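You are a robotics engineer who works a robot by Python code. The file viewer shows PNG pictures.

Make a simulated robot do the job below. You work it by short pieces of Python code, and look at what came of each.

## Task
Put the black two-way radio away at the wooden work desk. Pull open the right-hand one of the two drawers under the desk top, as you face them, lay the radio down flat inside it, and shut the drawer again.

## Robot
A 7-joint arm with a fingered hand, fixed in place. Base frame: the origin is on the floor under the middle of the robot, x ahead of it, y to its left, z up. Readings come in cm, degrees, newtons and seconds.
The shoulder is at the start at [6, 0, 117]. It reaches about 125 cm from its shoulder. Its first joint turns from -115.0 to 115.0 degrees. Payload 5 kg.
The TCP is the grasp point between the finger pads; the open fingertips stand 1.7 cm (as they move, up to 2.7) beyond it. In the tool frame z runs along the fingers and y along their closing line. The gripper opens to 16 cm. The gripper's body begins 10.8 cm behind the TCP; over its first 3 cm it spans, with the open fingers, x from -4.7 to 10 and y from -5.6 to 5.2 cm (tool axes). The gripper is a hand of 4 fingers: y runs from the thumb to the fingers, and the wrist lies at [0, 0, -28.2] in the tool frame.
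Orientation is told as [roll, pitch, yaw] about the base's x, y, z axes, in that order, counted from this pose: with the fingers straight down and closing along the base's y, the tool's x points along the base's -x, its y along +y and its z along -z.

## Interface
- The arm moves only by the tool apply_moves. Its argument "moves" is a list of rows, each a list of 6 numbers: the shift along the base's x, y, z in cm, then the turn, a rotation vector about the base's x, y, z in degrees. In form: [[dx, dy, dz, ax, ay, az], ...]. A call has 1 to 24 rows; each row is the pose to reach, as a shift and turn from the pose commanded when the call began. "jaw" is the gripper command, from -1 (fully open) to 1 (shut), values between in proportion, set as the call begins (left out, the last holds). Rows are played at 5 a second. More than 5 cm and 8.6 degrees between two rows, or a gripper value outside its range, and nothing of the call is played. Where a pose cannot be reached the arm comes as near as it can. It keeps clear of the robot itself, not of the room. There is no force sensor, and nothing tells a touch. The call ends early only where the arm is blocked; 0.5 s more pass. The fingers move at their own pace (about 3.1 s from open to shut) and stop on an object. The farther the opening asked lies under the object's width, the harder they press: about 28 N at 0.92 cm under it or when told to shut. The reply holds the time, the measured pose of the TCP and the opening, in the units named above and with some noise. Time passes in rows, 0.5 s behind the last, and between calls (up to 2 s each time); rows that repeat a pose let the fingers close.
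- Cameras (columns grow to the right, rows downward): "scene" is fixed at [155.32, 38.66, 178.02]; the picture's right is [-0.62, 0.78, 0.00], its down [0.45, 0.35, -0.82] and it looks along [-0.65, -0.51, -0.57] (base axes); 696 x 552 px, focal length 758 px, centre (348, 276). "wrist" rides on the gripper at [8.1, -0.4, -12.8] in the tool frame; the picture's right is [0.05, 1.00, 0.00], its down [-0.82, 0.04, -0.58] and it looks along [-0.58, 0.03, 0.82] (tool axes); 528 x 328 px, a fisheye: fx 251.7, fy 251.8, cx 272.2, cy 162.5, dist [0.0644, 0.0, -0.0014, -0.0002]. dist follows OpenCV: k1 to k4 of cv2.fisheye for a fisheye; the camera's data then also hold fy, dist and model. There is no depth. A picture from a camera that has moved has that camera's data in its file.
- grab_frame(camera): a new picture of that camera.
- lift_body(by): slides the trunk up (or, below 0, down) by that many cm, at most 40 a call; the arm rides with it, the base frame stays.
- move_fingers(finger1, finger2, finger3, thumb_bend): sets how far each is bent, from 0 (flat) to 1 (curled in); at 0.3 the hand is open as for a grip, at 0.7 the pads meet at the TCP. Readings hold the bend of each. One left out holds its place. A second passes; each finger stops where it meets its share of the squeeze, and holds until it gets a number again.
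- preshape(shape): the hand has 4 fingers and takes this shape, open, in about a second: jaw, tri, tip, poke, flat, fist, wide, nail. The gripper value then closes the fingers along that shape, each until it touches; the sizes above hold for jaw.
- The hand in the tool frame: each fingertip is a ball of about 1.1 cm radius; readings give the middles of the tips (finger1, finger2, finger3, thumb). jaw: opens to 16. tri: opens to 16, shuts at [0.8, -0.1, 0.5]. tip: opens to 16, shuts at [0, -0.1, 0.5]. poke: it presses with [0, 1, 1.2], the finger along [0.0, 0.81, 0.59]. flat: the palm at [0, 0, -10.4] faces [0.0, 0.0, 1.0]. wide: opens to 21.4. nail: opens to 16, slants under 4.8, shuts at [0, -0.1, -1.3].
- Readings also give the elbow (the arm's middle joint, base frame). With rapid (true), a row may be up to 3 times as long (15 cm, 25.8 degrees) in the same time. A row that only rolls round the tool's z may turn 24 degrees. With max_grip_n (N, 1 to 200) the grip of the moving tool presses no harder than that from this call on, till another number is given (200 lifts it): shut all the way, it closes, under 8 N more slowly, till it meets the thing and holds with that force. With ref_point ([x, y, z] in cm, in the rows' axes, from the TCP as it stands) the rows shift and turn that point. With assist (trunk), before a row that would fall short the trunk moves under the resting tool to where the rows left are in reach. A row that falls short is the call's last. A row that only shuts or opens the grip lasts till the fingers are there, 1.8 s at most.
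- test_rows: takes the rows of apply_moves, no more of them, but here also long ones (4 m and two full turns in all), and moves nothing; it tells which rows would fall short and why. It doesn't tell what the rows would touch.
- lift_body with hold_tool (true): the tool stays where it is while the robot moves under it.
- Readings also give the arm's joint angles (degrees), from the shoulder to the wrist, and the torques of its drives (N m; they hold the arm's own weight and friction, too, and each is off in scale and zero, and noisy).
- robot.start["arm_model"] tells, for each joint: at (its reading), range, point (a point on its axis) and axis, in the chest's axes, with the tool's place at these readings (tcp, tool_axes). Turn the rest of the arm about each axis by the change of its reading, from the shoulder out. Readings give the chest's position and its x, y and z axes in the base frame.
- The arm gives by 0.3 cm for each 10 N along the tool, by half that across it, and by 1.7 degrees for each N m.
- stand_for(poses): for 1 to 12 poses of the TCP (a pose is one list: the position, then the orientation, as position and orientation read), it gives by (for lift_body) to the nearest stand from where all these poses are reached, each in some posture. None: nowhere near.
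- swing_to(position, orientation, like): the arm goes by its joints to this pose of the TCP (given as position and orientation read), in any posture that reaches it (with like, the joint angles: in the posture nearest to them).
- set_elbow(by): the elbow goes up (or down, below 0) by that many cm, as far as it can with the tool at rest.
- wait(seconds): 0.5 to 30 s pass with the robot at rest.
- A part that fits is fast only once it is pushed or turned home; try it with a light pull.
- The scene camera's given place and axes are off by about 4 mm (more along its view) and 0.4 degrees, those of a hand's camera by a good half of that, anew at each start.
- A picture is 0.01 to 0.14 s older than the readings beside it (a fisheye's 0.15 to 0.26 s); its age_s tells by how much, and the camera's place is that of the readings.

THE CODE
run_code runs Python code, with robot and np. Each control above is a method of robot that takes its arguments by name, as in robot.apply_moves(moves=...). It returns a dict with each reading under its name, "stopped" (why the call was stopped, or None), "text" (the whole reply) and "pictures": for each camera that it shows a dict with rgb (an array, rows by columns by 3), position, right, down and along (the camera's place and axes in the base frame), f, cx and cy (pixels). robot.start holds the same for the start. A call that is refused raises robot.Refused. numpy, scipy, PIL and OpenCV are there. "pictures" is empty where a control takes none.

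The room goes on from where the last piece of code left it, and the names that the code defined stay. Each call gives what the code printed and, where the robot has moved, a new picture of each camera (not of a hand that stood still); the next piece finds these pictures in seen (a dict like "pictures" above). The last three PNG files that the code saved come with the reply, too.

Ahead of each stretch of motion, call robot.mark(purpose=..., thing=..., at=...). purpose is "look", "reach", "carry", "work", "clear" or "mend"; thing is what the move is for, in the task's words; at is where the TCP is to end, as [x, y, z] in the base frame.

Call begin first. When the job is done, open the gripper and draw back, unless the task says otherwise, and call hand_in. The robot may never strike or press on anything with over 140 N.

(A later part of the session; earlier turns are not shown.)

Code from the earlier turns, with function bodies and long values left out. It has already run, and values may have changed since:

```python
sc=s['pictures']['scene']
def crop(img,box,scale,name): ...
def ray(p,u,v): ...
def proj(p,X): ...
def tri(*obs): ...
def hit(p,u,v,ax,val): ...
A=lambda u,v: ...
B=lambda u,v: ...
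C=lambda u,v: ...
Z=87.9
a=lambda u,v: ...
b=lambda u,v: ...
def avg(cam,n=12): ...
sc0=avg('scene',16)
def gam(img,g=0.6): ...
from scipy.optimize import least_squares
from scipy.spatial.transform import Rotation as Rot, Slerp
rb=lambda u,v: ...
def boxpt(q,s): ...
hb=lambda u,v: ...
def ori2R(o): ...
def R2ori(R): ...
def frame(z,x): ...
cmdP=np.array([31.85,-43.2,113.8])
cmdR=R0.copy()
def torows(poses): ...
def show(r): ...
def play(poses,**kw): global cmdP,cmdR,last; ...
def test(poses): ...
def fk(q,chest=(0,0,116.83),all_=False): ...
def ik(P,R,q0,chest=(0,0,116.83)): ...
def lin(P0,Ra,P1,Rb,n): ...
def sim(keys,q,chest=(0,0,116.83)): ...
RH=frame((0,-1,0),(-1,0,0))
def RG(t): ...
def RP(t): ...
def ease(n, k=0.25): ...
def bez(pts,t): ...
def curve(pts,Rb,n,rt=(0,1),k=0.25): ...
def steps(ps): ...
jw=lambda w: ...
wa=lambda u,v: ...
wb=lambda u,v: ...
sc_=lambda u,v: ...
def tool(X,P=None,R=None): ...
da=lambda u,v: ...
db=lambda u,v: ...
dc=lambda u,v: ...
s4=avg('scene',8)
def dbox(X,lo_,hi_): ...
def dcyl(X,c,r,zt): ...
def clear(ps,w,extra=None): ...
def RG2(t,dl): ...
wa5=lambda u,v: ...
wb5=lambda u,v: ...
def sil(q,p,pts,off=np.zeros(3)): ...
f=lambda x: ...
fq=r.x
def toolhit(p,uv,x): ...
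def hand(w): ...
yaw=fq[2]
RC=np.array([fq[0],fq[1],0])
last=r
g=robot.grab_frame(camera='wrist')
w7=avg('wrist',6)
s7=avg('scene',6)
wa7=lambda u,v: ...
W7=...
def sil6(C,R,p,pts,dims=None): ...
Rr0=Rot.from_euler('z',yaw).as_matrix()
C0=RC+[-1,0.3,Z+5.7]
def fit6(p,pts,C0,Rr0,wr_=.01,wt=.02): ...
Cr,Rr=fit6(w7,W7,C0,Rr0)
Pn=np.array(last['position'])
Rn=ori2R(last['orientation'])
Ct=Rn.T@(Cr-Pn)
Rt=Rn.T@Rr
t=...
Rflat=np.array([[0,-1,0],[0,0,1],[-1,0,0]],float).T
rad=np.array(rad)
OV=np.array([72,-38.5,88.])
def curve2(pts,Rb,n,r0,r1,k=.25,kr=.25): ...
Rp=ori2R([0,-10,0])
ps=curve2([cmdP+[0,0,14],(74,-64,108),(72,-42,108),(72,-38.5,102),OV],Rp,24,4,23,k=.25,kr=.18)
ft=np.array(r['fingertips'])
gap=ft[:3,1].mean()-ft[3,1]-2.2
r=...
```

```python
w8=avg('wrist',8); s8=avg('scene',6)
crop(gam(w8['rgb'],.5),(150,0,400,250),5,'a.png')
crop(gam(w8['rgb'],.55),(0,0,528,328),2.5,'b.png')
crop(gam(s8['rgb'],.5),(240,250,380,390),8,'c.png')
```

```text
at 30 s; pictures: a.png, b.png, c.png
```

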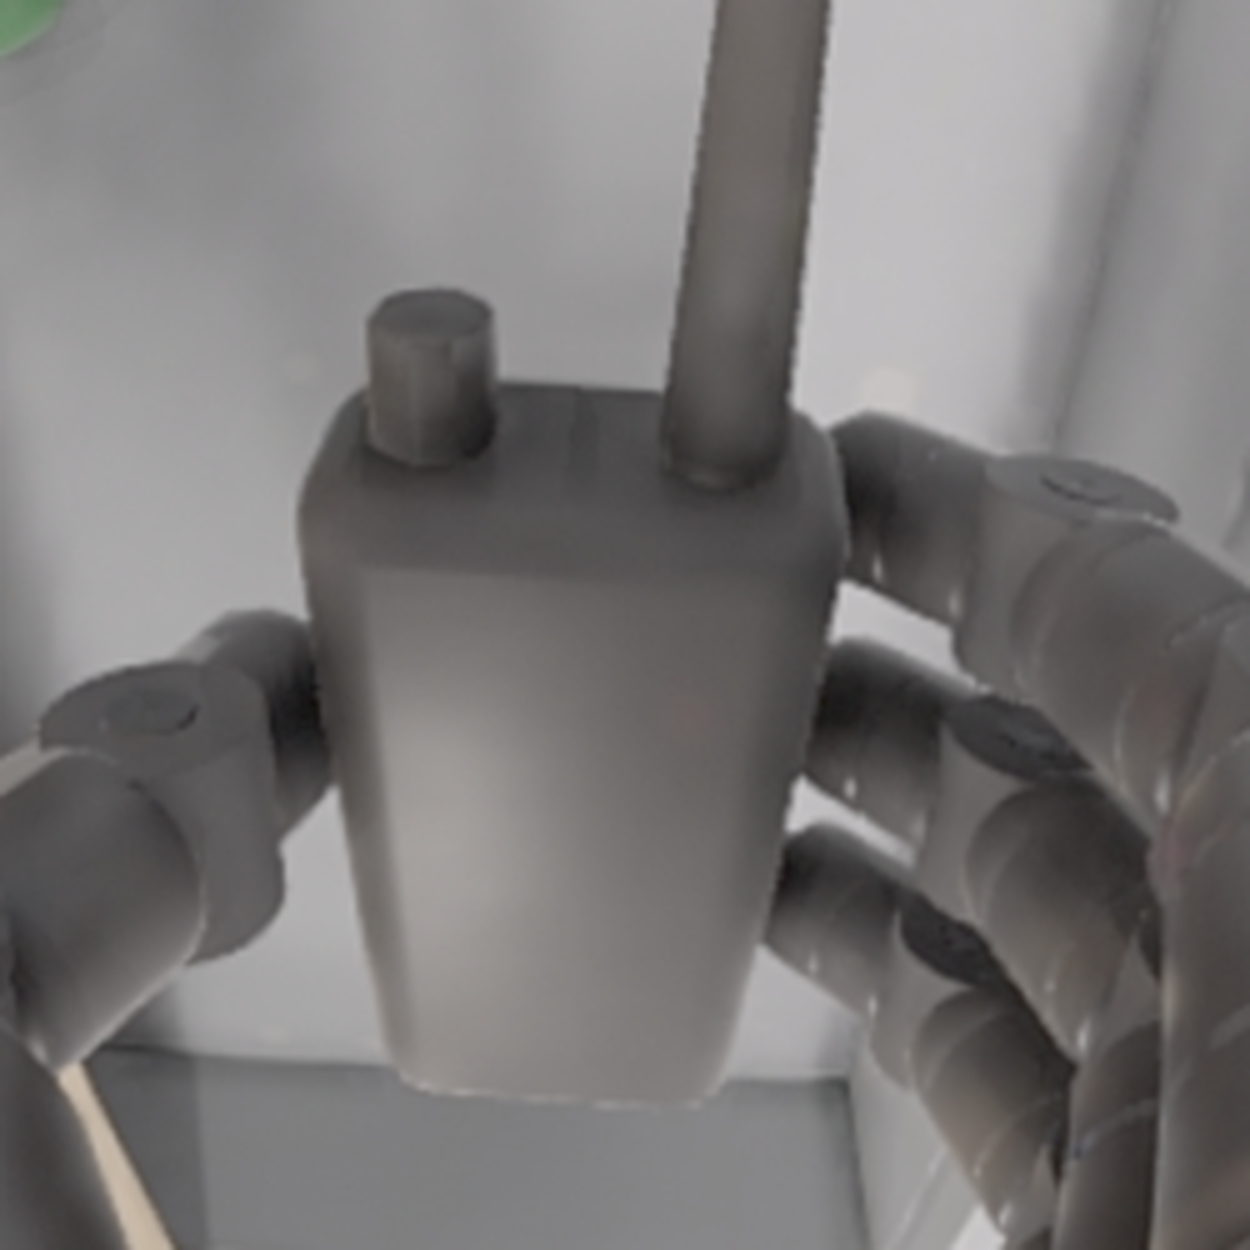

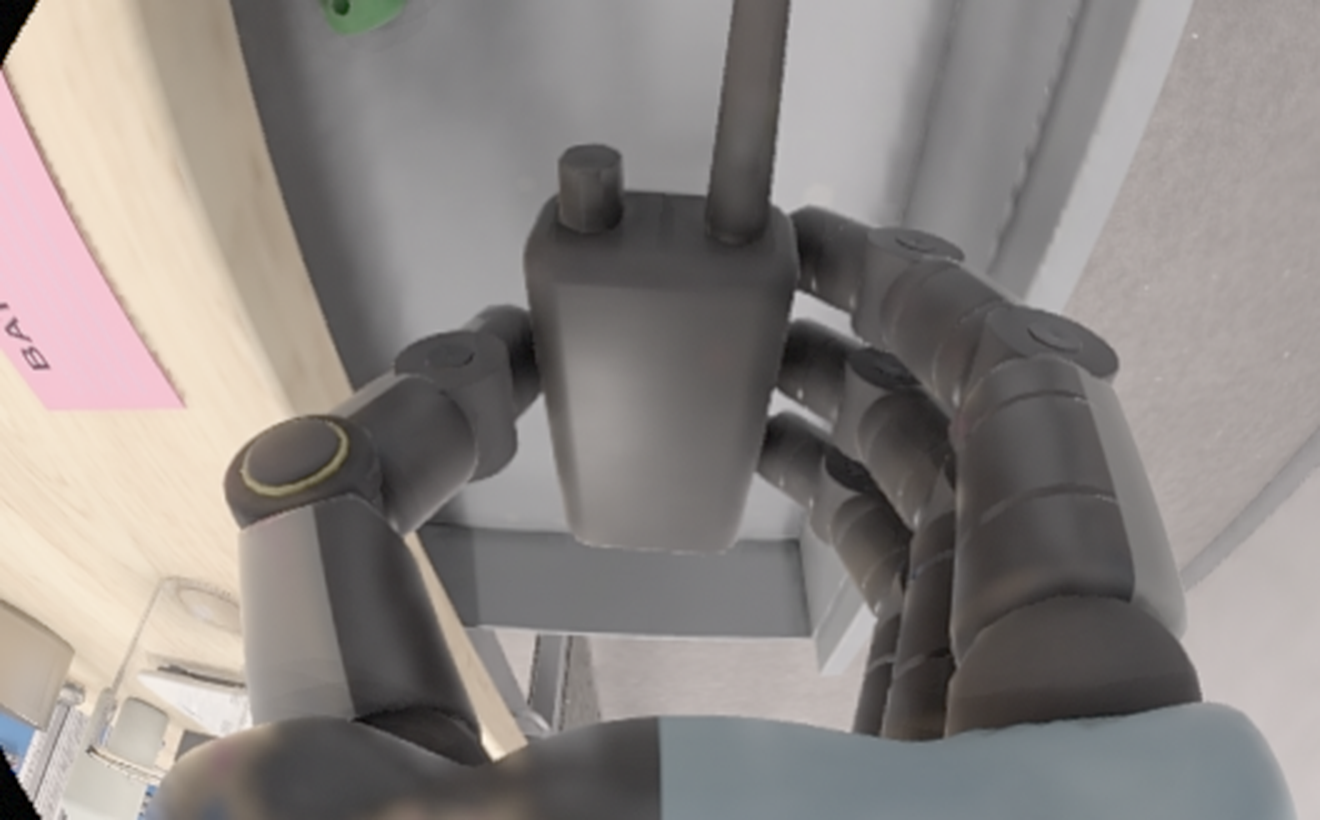

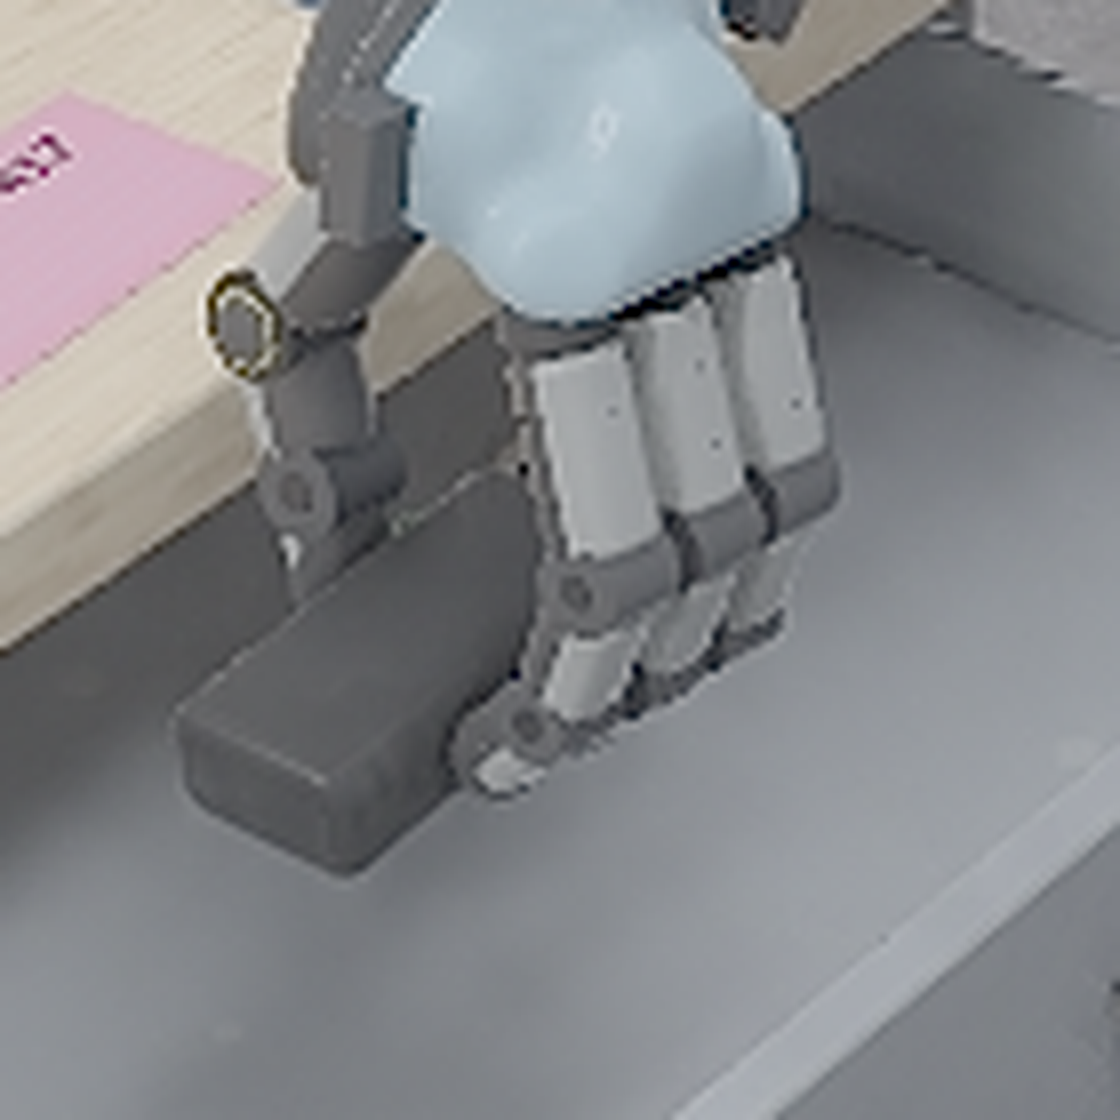

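```python
s8c=lambda u,v:(240+u/8-.5,250+v/8-.5)
print(tri((w8,*wa7(888,385)),(s8,*s8c(1075,750))),tri((w8,*wa7(298,368)),(s8,*s8c(228,1030))))
s4c=lambda u,v:(200+u/4.8-.5,250+v/4.8-.5)
print('driver hole',tri((w8,342/2.5-.5,7/2.5-.5),(s4,*s4c(373,400))))
wf=lambda u,v:(u/2.5-.5,v/2.5-.5)
print('front inner bottom',hit(w8,*wf(905,210),2,73),'wall corner',hit(w8,*wf(797,540),2,73),'front top',hit(w8,*wf(1100,120),2,83.6),hit(w8,*wf(1145,120),2,83.6))
print('desk edge',hit(w8,*wf(160,150),2,87.9),hit(w8,*wf(270,150),2,84.3))
W8=[wa7(*p) for p in [(298,520),(335,780),(388,1050),(440,1092),(560,1101),(680,1106),(735,1050),(795,800),(849,540),(540,383),(640,389),(340,415),(815,425)]]
Pn=np.array(last['position']);Rn=ori2R(last['orientation'])
Cr,Rr=fit6(w8,W8,Pn+Rn@Ct,Rn@Rt,wr_=.005)
Ct=Rn.T@(Cr-Pn); Rt=Rn.T@Rr; print(Cr,Ct,Rr.round(3))
print('scene residual',sil6(Cr,Rr,s8,[s8c(*p) for p in [(175,740),(195,805),(270,845),(345,878),(420,828),(240,655),(330,580)]]).round(2))
for t in last['fingertips']: print((Rt.T@(np.array(t)-Ct)).round(2),(Pn+Rn@np.array(t)).round(2))
for u in(-2.07,2.07):
    for w_ in(-5,5): print(u,w_,(Cr+Rr@np.array([u,-.92,w_])-[0,0,.7]).round(2))
```

```text
(array([ 66.09, -31.32,  84.43]), [4.58, 4.58]) (array([ 74.59, -45.83,  72.6 ]), [0.16, 0.16])
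driver hole (array([ 65.43, -51.48,  75.85]), [0.19, 0.19])
front inner bottom [ 74.5  -27.89  73.  ] wall corner [102.28 -28.1   73.  ] front top [ 65.76 -27.3   83.6 ] [ 65.43 -25.8   83.6 ]
desk edge [ 65.9  -50.17  87.9 ] [ 67.62 -49.85  84.3 ]
[ 0.09 -0.68 -0.01  1.84  1.26  0.35] [ 0.02  0.01 -0.02 -0.01  0.02 -0.   -0.01 -0.01  0.04  0.01  0.   -0.01
 -0.03  0.   -0.01 -0.    0.01  0.01  0.  ]
[ 73.67261298 -38.94641524  87.39823835] [-1.60976537 -0.49800641  0.91124129] [[ 0.003  0.07  -0.998]
 [-1.    -0.024 -0.004]
 [-0.024  0.997  0.07 ]]
scene residual [ 0.48  0.34  0.19  0.06 -0.25  0.33  0.37]
[-3.5  -1.02  4.5 ] [ 69.1  -35.44  86.78]
[-3.68 -0.31  1.56] [ 72.09 -35.27  87.29]
[-3.7   0.35 -1.32] [ 75.   -35.25  87.74]
[3.8  0.14 1.65] [ 72.05 -42.76  87.57]
-2.07 -5 [ 78.59 -36.83  85.48]
-2.07 5 [ 68.61 -36.88  86.18]
2.07 -5 [ 78.6  -40.97  85.38]
2.07 5 [ 68.63 -41.02  86.08]
at 30 s; pictures: none, as the robot has not moved
```

```python
PL=np.array([72,-38.5,75.2]); Rp2=ori2R([1,-11,0])
ps=curve([PL],Rp2,10,k=.45); print(steps(ps),clear(ps,5.5,rad))
robot.mark(purpose='carry',thing='black two-way radio',at=PL.tolist())
r=play(ps)
w9=avg('wrist',4); s9=avg('scene',4)
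crop(gam(w9['rgb'],.5),(150,0,400,250),5,'a.png')
crop(gam(s9['rgb'],.5),(240,290,380,430),8,'c.png')
```

```text
(np.float64(2.2721893491124234), np.float64(0.2510422344455645)) {'top': (3.3, 5), 'front': (3.4, 8), 'bar': (5.1, 9), 'floor': (-0.3, 9), 'b1': (20.1, 0), 'b2': (30.5, 7), 'stamp': (24.6, 4)}
t 32.5
stopped None
position [71.92, -38.49, 75.38]
orientation [1.2, -11.1, -0.1]
grip_width 4.65
bend [0.6, 0.59, 0.59, 0.55]
fingertips [[3.0, 3.01, 0.74], [-0.03, 3.18, 0.75], [-2.98, 3.2, 0.81], [-0.04, -4.31, 0.46]]
joint angles [48.0, 60.5, 22.0, 90.9, -28.2, 24.8, -102.9]
joint torques [0.94, -43.61, 8.34, -8.51, 0.0, -0.34, 0.19]
elbow [37.51, -32.8, 138.7]
chest position [0.02, -0.06, 117.4]
cmd [ 72.  -38.5  75.2] [  1. -11.   0.]
at 32 s; pictures: scene, wrist, a.png, c.png
```

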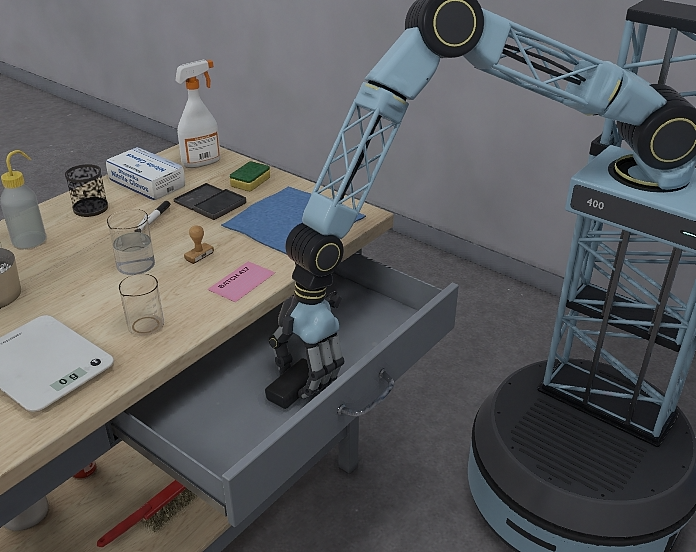

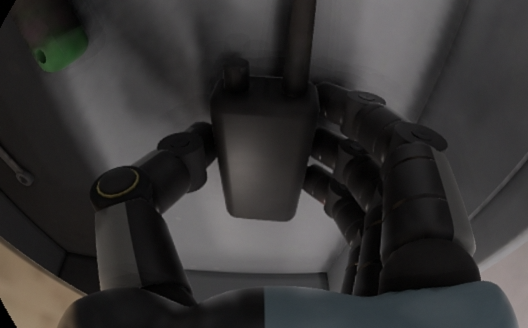

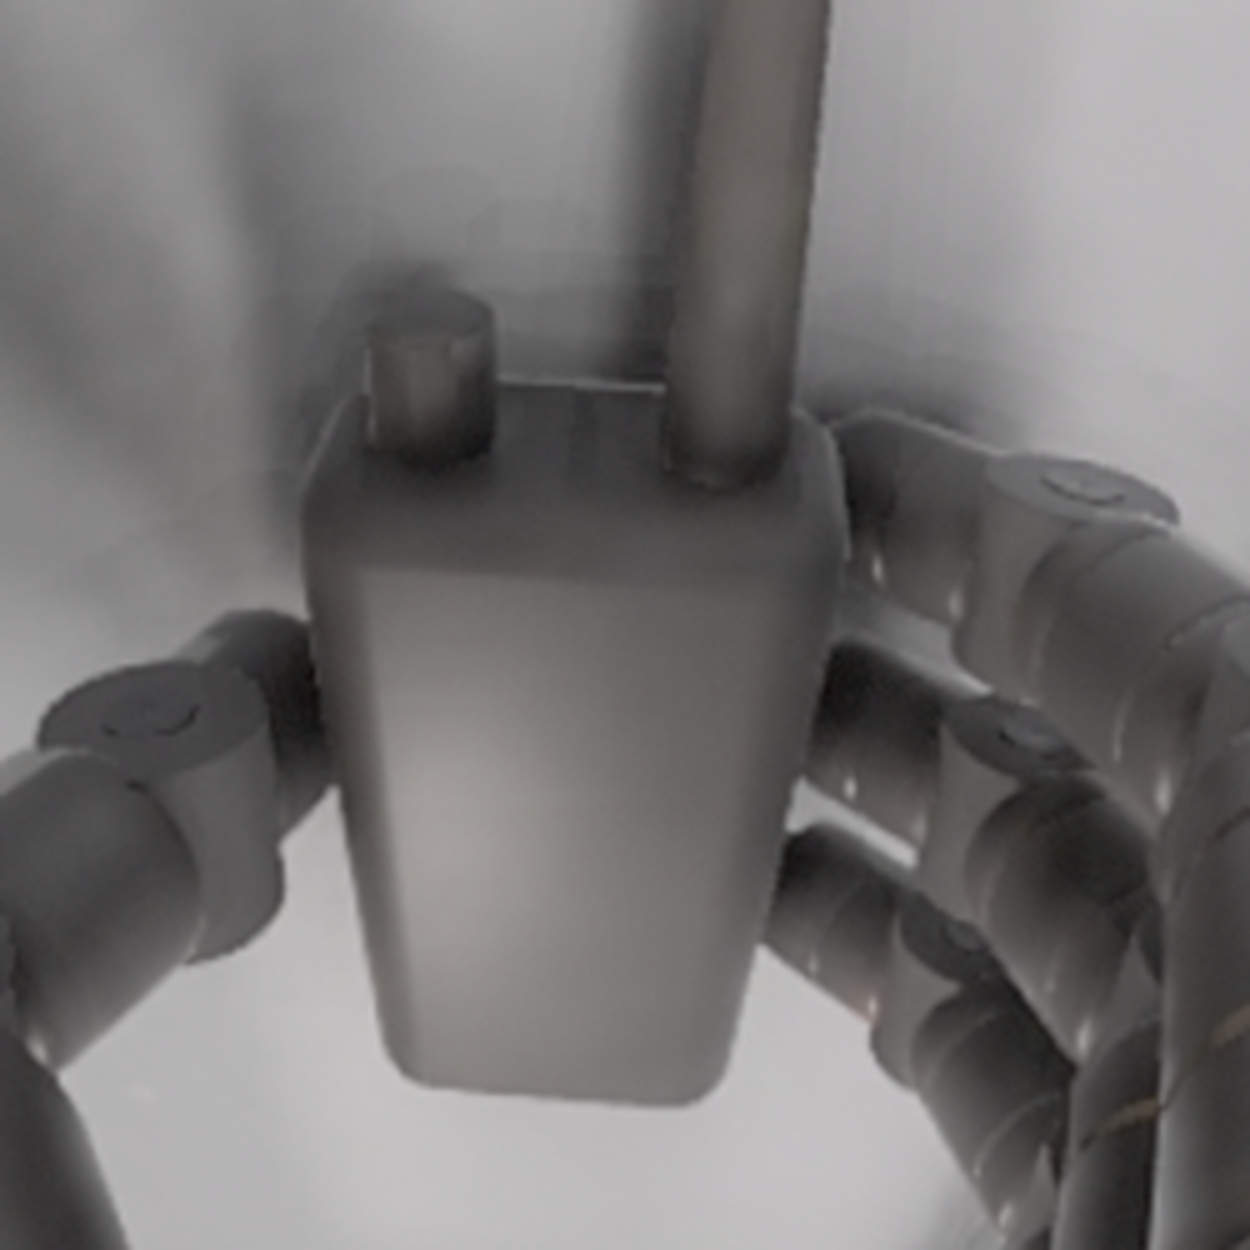

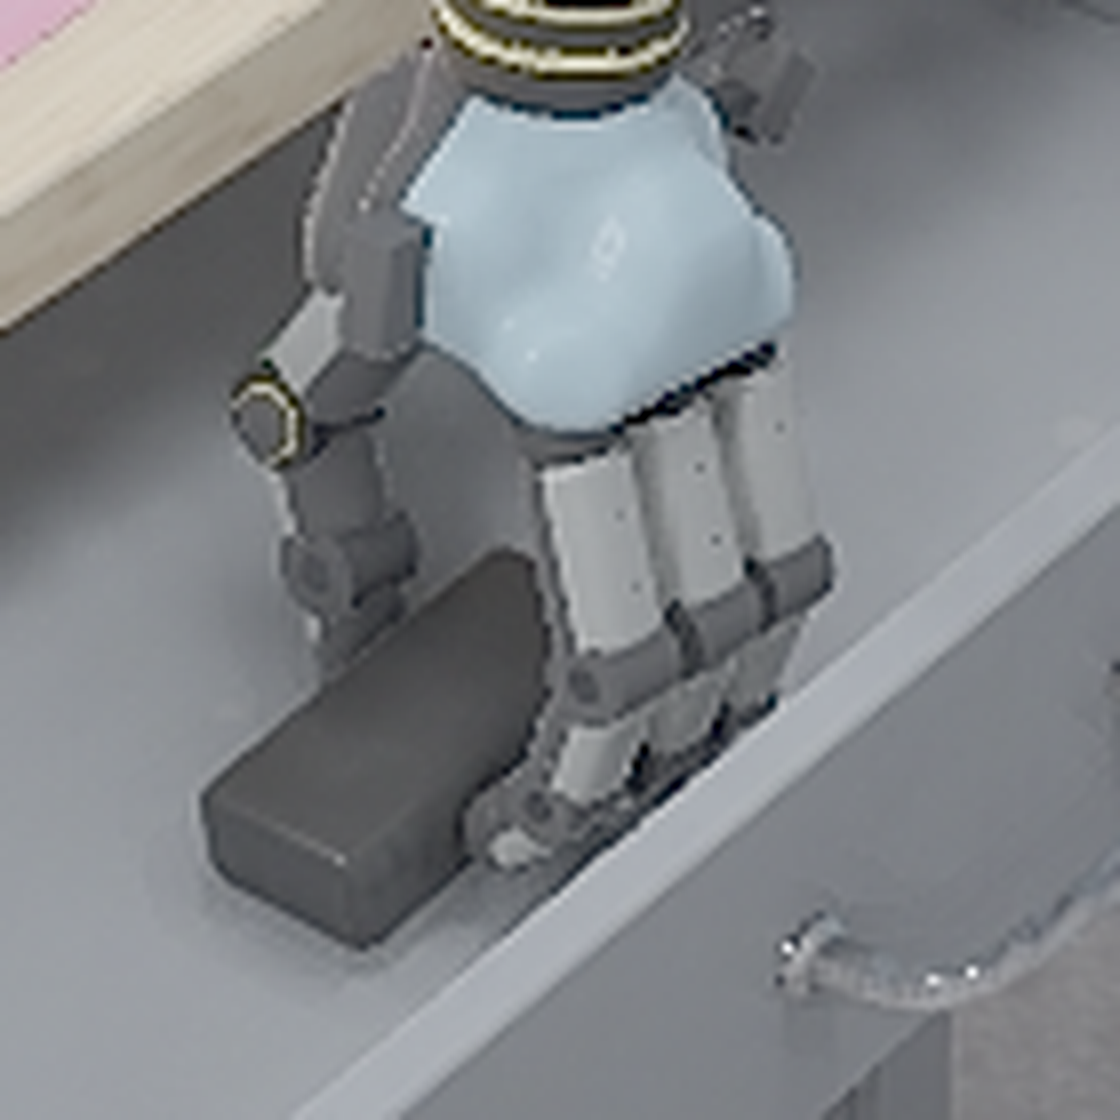

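```python
crop(gam(w9['rgb'],.45),(0,0,528,328),2.5,'b.png')
crop(gam(w9['rgb'],.5),(290,240,370,310),12,'a.png')
crop(gam(w8['rgb'],.5),(290,195,370,265),12,'c.png')
```

```text
at 32 s; pictures: b.png, a.png, c.png
```

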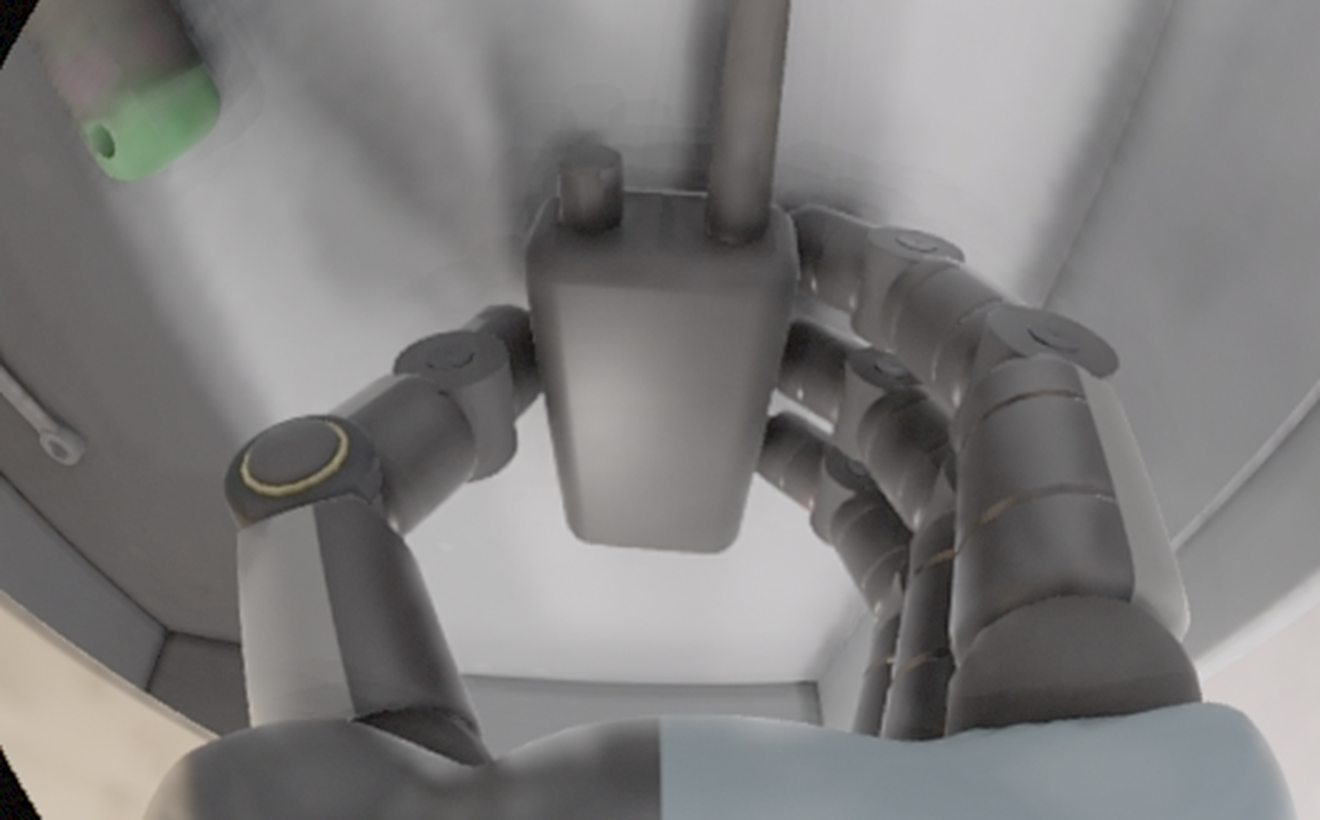

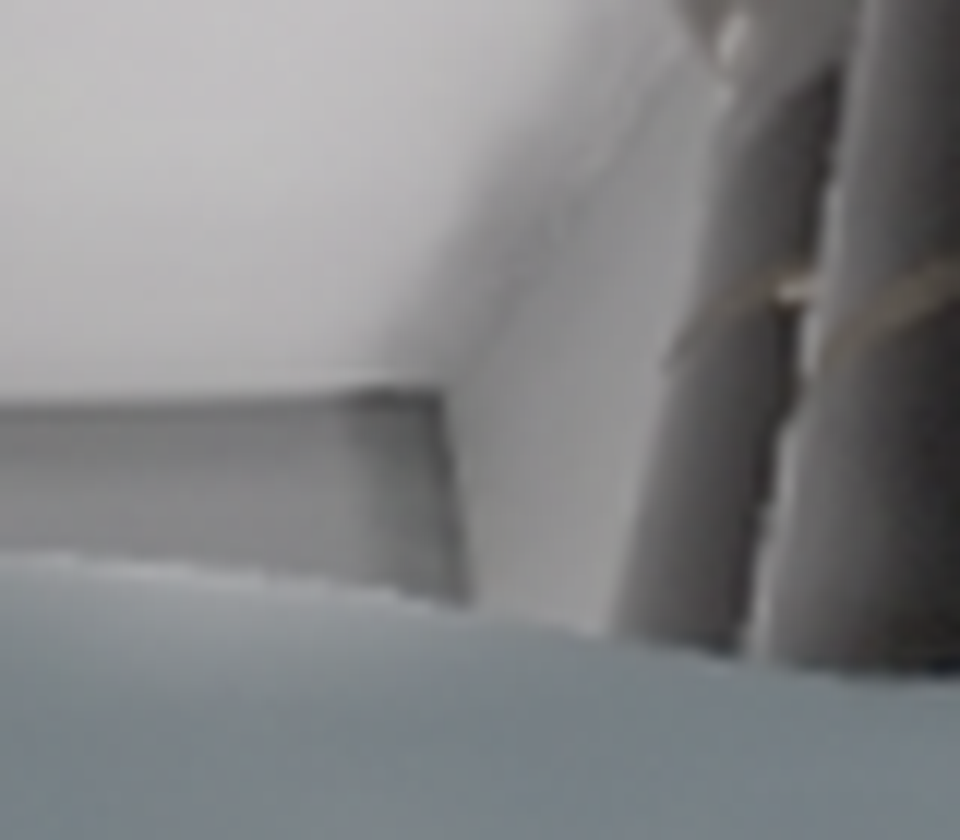

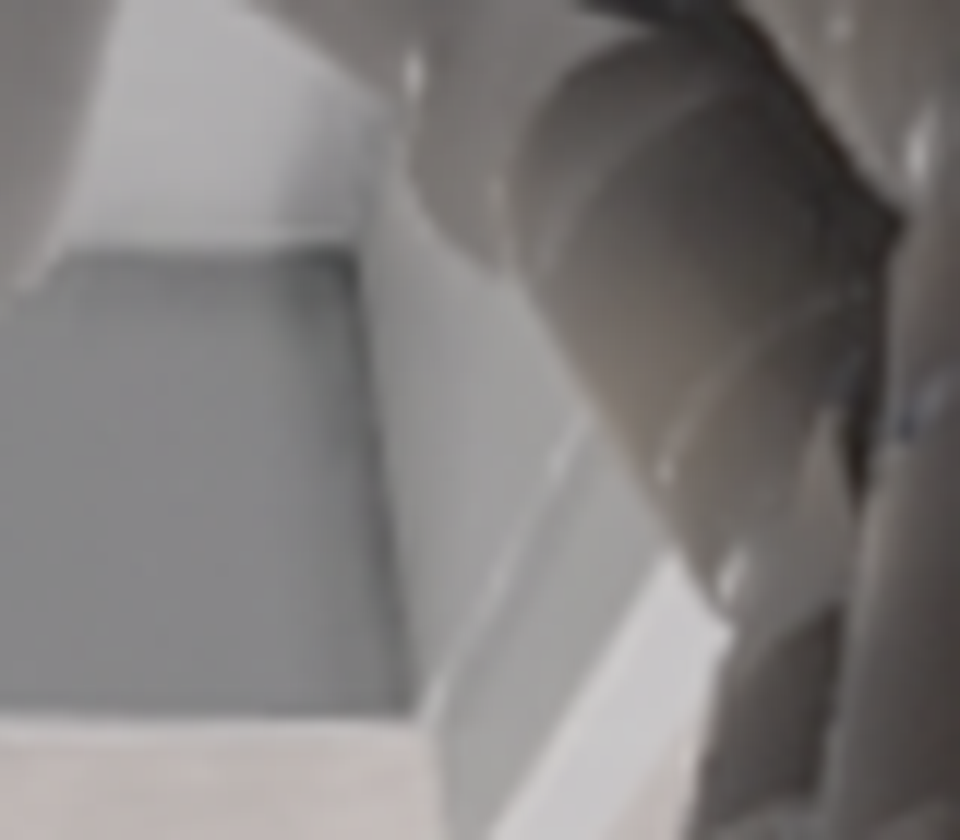

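```python
c9=(290+443/12-.5,240+388/12-.5); c8=(290+357/12-.5,195+247/12-.5)
print(tri((w8,*c8),(w9,*c9)), 'hole',tri((w8,*wf(342,7)),(w9,*wf(102,141))),tri((w9,*wf(102,141)),(s4,*s4c(373,400))))
for z in (72.2,72.6,73): print(z,hit(w9,*wf(1100,190),2,z),hit(w8,*wf(905,210),2,z),hit(w9,*c9,2,z),hit(w8,*c8,2,z))
Pn=np.array(last['position']);Rn=ori2R(last['orientation']); Cr=Pn+Rn@Ct; Rr=Rn@Rt
for u in(-2.07,2.07):
    for w_ in(-5,5): print(u,w_,(Cr+Rr@np.array([u,-.92,w_])-[0,0,.7]).round(2))
print('finger1',Pn+Rn@np.array(last['fingertips'][0])-[0,0,1.1])
```

```text
(array([103.61, -27.46,  72.02]), [0.08, 0.08]) hole (array([ 65.5 , -51.72,  75.01]), [0.01, 0.01]) (array([ 65.36, -51.59,  75.53]), [0.31, 0.31])
72.2 [ 67.5  -27.21  72.2 ] [ 74.89 -27.56  72.2 ] [103.06 -27.53  72.2 ] [103.35 -27.61  72.2 ]
72.6 [ 67.34 -27.55  72.6 ] [ 74.7  -27.72  72.6 ] [101.89 -27.86  72.6 ] [102.74 -27.77  72.6 ]
73 [ 67.18 -27.88  73.  ] [ 74.5  -27.89  73.  ] [100.72 -28.18  73.  ] [102.12 -27.94  73.  ]
-2.07 -5 [ 78.61 -36.83  73.01]
-2.07 5 [ 68.63 -36.9   73.5 ]
2.07 -5 [ 78.64 -40.96  72.83]
2.07 5 [ 68.65 -41.04  73.33]
finger1 [ 69.11170469 -35.46025674  73.03829422]
at 32 s; pictures: none, as the robot has not moved
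```

```python
PL=np.array([72,-38.5,74.6])
robot.mark(purpose='carry',thing='black two-way radio',at=PL.tolist())
r=play(lin(cmdP,cmdR,PL,cmdR,2))
w10=avg('wrist',4); crop(gam(w10['rgb'],.5),(150,0,400,250),5,'a.png')
```

```text
t 33.0
stopped None
position [71.96, -38.55, 75.28]
orientation [1.4, -10.7, -0.3]
grip_width 4.67
bend [0.6, 0.59, 0.59, 0.55]
fingertips [[3.0, 3.01, 0.74], [-0.03, 3.18, 0.75], [-2.98, 3.2, 0.81], [-0.04, -4.31, 0.46]]
joint angles [48.1, 60.8, 22.3, 90.4, -28.1, 25.5, -103.1]
joint torques [-0.56, -35.43, 7.42, -6.43, -0.06, -0.83, 0.19]
elbow [37.84, -32.79, 138.07]
chest position [-0.09, -0.07, 117.32]
cmd [ 72.  -38.5  74.6] [  1. -11.   0.]
at 33 s; pictures: scene, wrist, a.png
```

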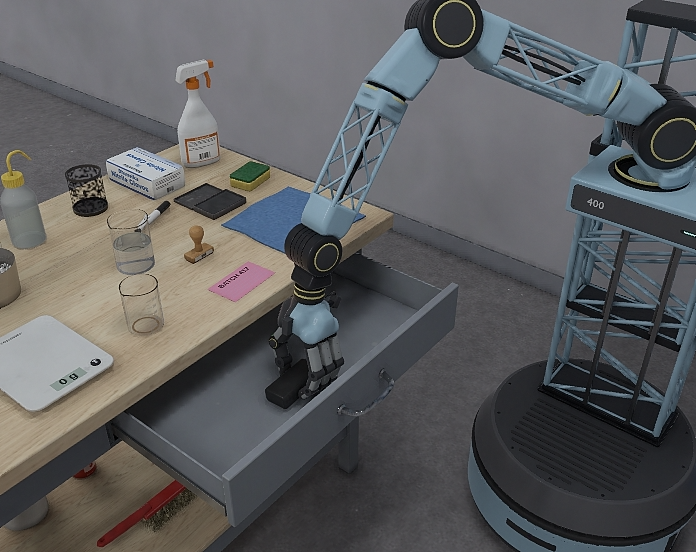

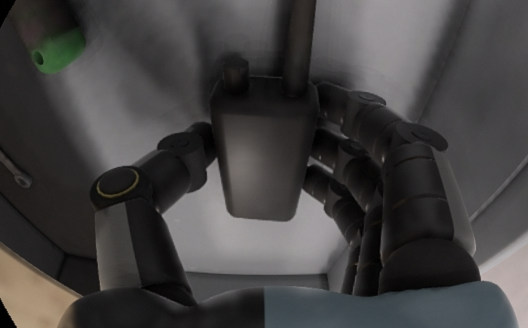

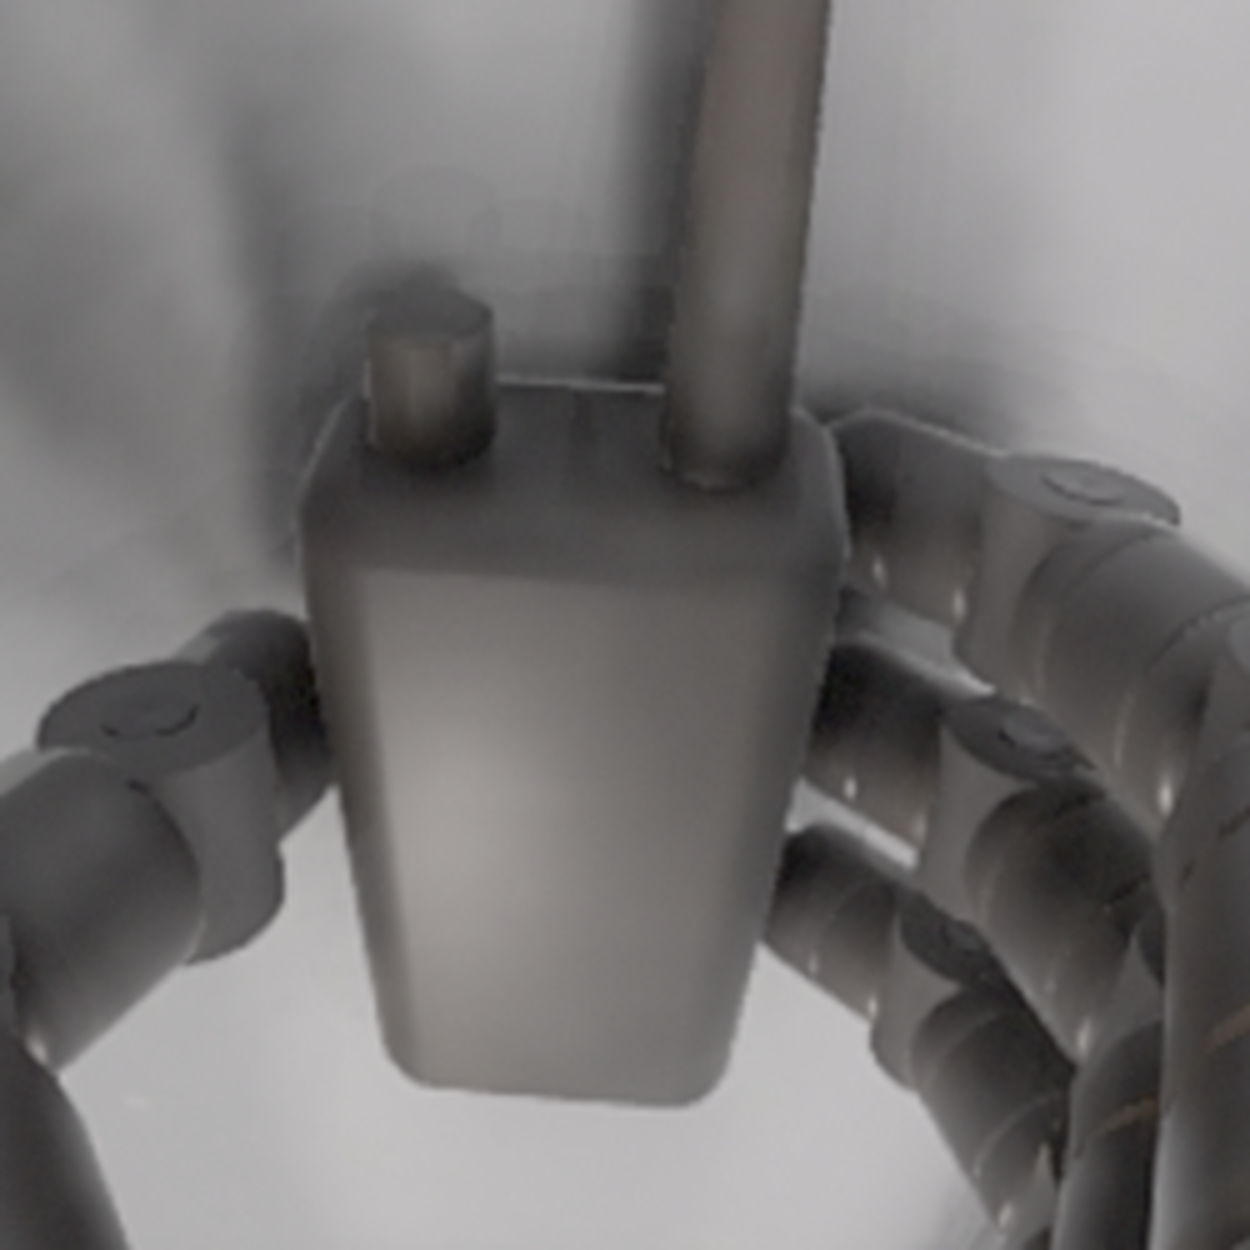

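```python
A0=np.array([72,-38.5,75.3]); UP=np.array([71.5,-37.5,89.])
save=(cmdP.copy(),cmdR.copy()); cmdP=A0.copy()
lift=curve([A0+[0,0,8],UP],ori2R([-6,-8,0]),8,rt=(.4,1),k=.35); cmdP=save[0]
ps=[(A0-[0,0,.1],cmdR),(A0,cmdR),(A0,cmdR),(A0,cmdR)]+lift; print(steps(ps),clear(ps,8.5))
robot.mark(purpose='clear',thing='black two-way radio',at=UP.tolist())
r=play(ps,jaw=jw(8.5))
w11=avg('wrist',4); s11=avg('scene',6)
crop(gam(w11['rgb'],.55),(0,0,528,328),2.5,'a.png')
crop(gam(s11['rgb'],.5),(240,290,410,430),7,'c.png')
```

```text
(np.float64(2.640013993849922), np.float64(2.434030374678378)) {'top': (2.8, 6), 'front': (2.8, 6), 'bar': (4.6, 3), 'floor': (-0.3, 0), 'b1': (19.7, 0), 'b2': (30.0, 4), 'stamp': (24.1, 0)}
t 35.9
stopped None
position [71.63, -37.47, 89.12]
orientation [-6.1, -8.0, 0.1]
grip_width 8.55
bend [0.49, 0.49, 0.49, 0.48]
fingertips [[2.99, 5.29, 0.6], [-0.01, 5.31, 0.66], [-2.9, 5.27, 0.54], [0.04, -5.6, 0.41]]
joint angles [43.1, 46.4, 19.4, 96.0, -28.9, 32.3, -96.7]
joint torques [-0.13, -41.08, 7.6, -10.95, 0.0, -0.19, 0.25]
elbow [35.39, -25.6, 148.85]
chest position [-0.02, 0.06, 117.34]
cmd [ 71.5 -37.5  89. ] [-6. -8.  0.]
at 36 s; pictures: scene, wrist, a.png, c.png
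```

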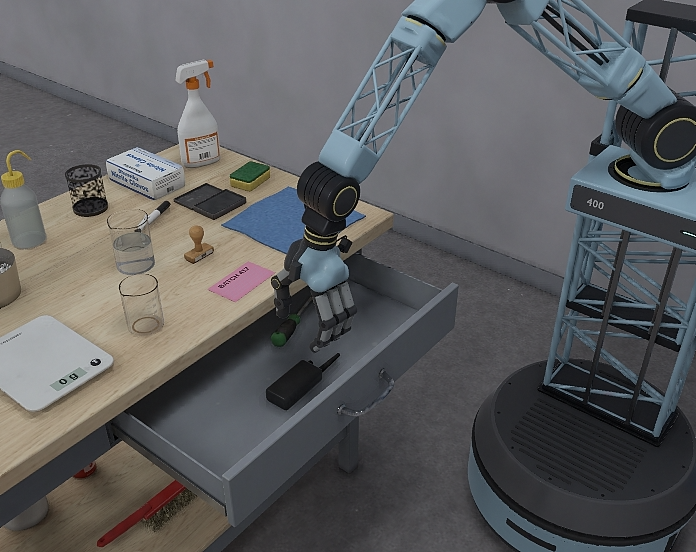

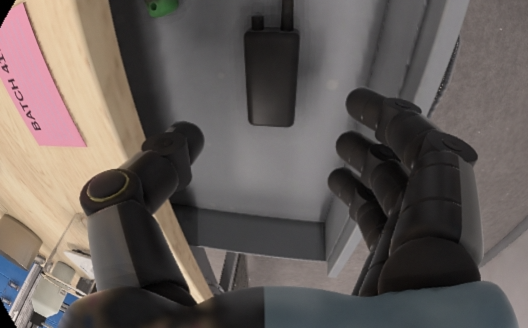

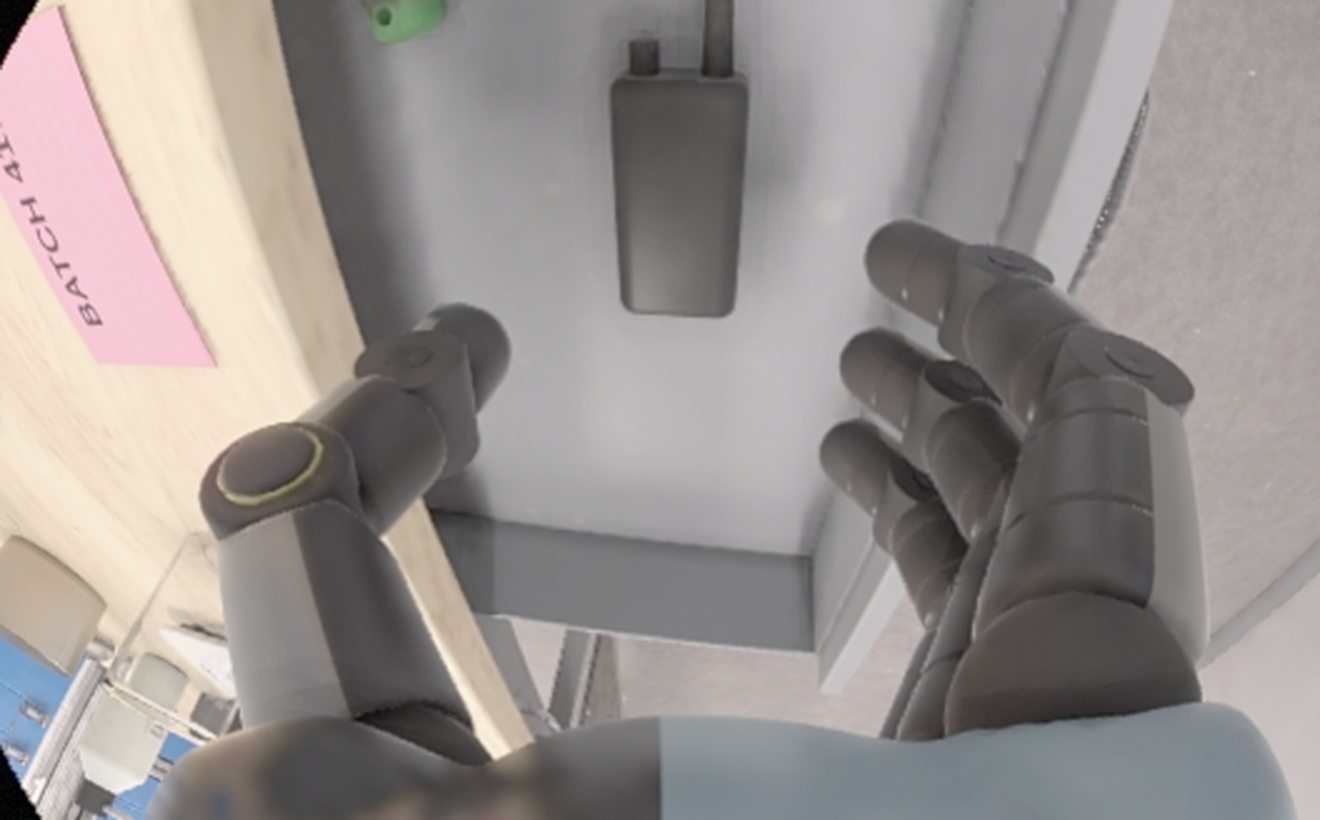

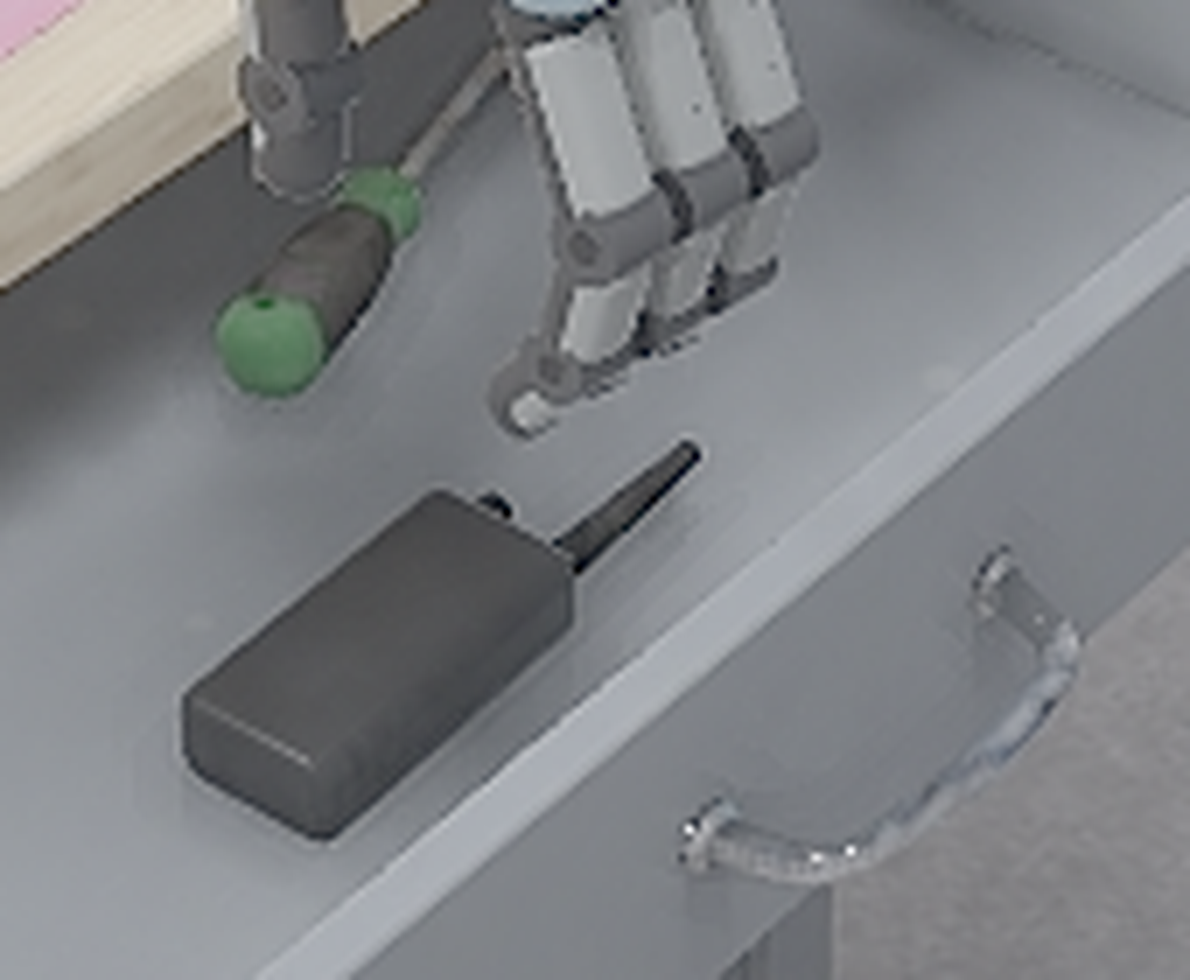

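```python
s11c=lambda u,v:(240+u/7-.5,290+v/7-.5)
print('feet',hit(s11,*s11c(712,838),2,77.95),hit(s11,*s11c(997,585),2,77.95),'shut',hit(sc,*hb(268,645),2,77.95),hit(sc,*hb(778,290),2,77.95))
PP=np.array([69.7,-17.5,77.9])
ps=curve2([(71,-27,95),(69.7,-9,93),(69.7,-9,78),PP],RH,17,0,16,k=.25,kr=.2); print(steps(ps),clear(ps,np.maximum(0,8.5-np.arange(17)*.9)))
print(np.array([p for p,_ in ps]).round(1)); _=test(ps)
c=clear(ps,np.maximum(0,8.5-np.arange(17)*.9))
if min(v[0] for v in c.values())>1.5 and steps(ps)[1]<8.5:
    robot.mark(purpose='reach',thing='handle of the right-hand drawer',at=PP.tolist())
    r=play(ps,jaw=1)
```

```text
feet [ 76.45 -25.28  77.95] [ 63.76 -25.24  77.95] shut [ 76.19 -55.67  77.95] [ 63.46 -55.68  77.95]
(np.float64(2.9212561601421405), np.float64(6.580257686020016)) {'top': (6.0, 0), 'front': (3.9, 3), 'bar': (1.9, 16), 'floor': (7.4, 16), 'b1': (21.5, 0), 'b2': (32.2, 0), 'stamp': (26.3, 0)}
[[ 71.5 -37.1  89.2]
 [ 71.4 -36.2  89.7]
 [ 71.4 -34.6  90.3]
 [ 71.2 -32.3  91.1]
 [ 71.1 -29.5  91.6]
 [ 70.9 -26.6  91.8]
 [ 70.7 -23.6  91.7]
 [ 70.5 -20.8  91.1]
 [ 70.3 -18.1  90. ]
 [ 70.1 -15.6  88.4]
 [ 70.  -13.7  86.2]
 [ 69.8 -12.7  83.5]
 [ 69.7 -13.   80.7]
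 [ 69.7 -14.5  78.8]
 [ 69.7 -16.   78.1]
 [ 69.7 -17.1  77.9]
 [ 69.7 -17.5  77.9]]
every row is in reach
fingertips at the last pose, as now bent (base frame): [[66.8, -18.1, 72.6], [69.8, -18.1, 72.6], [72.8, -18.1, 72.6], [69.8, -17.9, 83.5]]
t 39.7
stopped None
position [69.96, -17.39, 77.95]
orientation [-90.0, 0.1, -0.1]
grip_width 0.0
bend [0.76, 0.69, 0.76, 0.71]
fingertips [[2.98, -0.33, 0.06], [0.01, 1.18, 0.69], [-3.02, -0.55, 0.01], [0.04, -0.36, 0.21]]
joint angles [-19.1, 81.2, -12.4, 86.3, -70.2, 82.4, -16.1]
joint torques [0.3, -44.24, -4.07, -3.67, -0.64, 2.25, 0.27]
elbow [53.51, 15.63, 120.93]
chest position [0.1, 0.09, 117.43]
cmd [ 69.7 -17.5  77.9] [-90.   0.   0.]
at 40 s; pictures: scene, wrist
```

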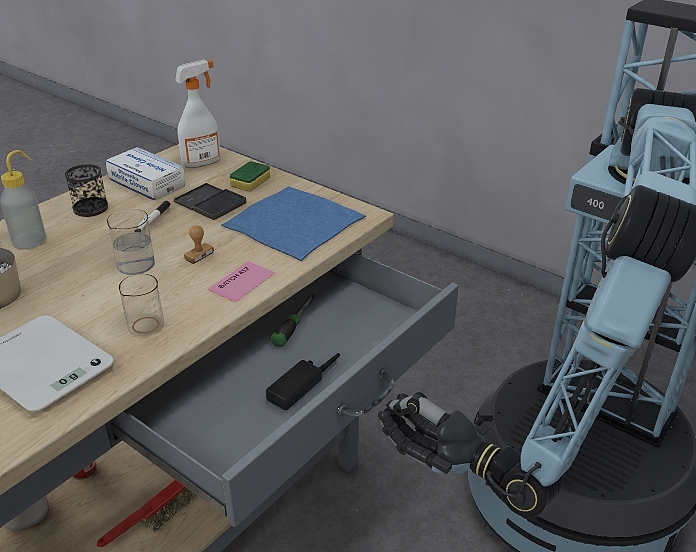

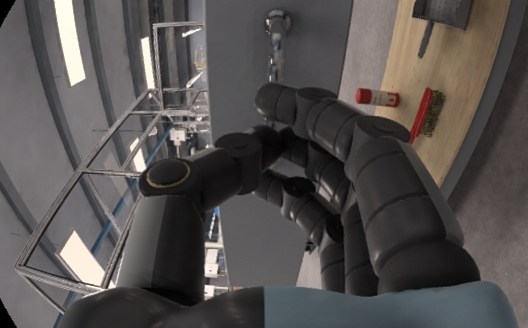

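```python
w12=seen['wrist']
v=np.array([.5,.8,1,1.3,1.7,2,2.2,2.2,2.2,2.2,2.2,2.2,2.2,2.1,1.9,1.6,1.3,1,.8,.6,.45,.3]); END=np.array([69.7,-50.35,77.9])
u=np.cumsum(v)/v.sum(); ps=[(cmdP+(END-cmdP)*t,RH) for t in u]; print(steps(ps))
robot.mark(purpose='work',thing='right-hand drawer',at=END.tolist())
r=play(ps)
w13=avg('wrist',4); s13=avg('scene',8)
crop(np.hstack([gam(sc0['rgb'])[400:470,80:150],gam(s13['rgb'])[400:470,80:150]]),(0,0,140,70),9,'a.png')
crop(np.hstack([gam(sc0['rgb'])[240:310,305:375],gam(s13['rgb'])[240:310,305:375]]),(0,0,140,70),9,'b.png')
```

```text
(np.float64(2.2067175572519133), np.float64(1.9086498544397145e-14))
t 44.6
stopped None
position [69.83, -49.73, 77.7]
orientation [-89.7, 0.2, -0.4]
grip_width 0.0
bend [0.73, 0.7, 0.74, 0.7]
fingertips [[3.03, 0.32, 0.41], [0.01, 0.92, 0.81], [-3.05, 0.03, 0.4], [-0.08, -0.75, 0.41]]
joint angles [0.2, 84.7, -25.5, 82.6, -86.2, 64.5, -13.7]
joint torques [7.56, -45.78, -13.89, -5.1, -1.09, 2.32, 0.17]
elbow [55.9, -1.78, 117.46]
chest position [0.01, 0.04, 116.7]
cmd [ 69.7  -50.35  77.9 ] [-90.   0.   0.]
at 45 s; pictures: scene, wrist, a.png, b.png
```

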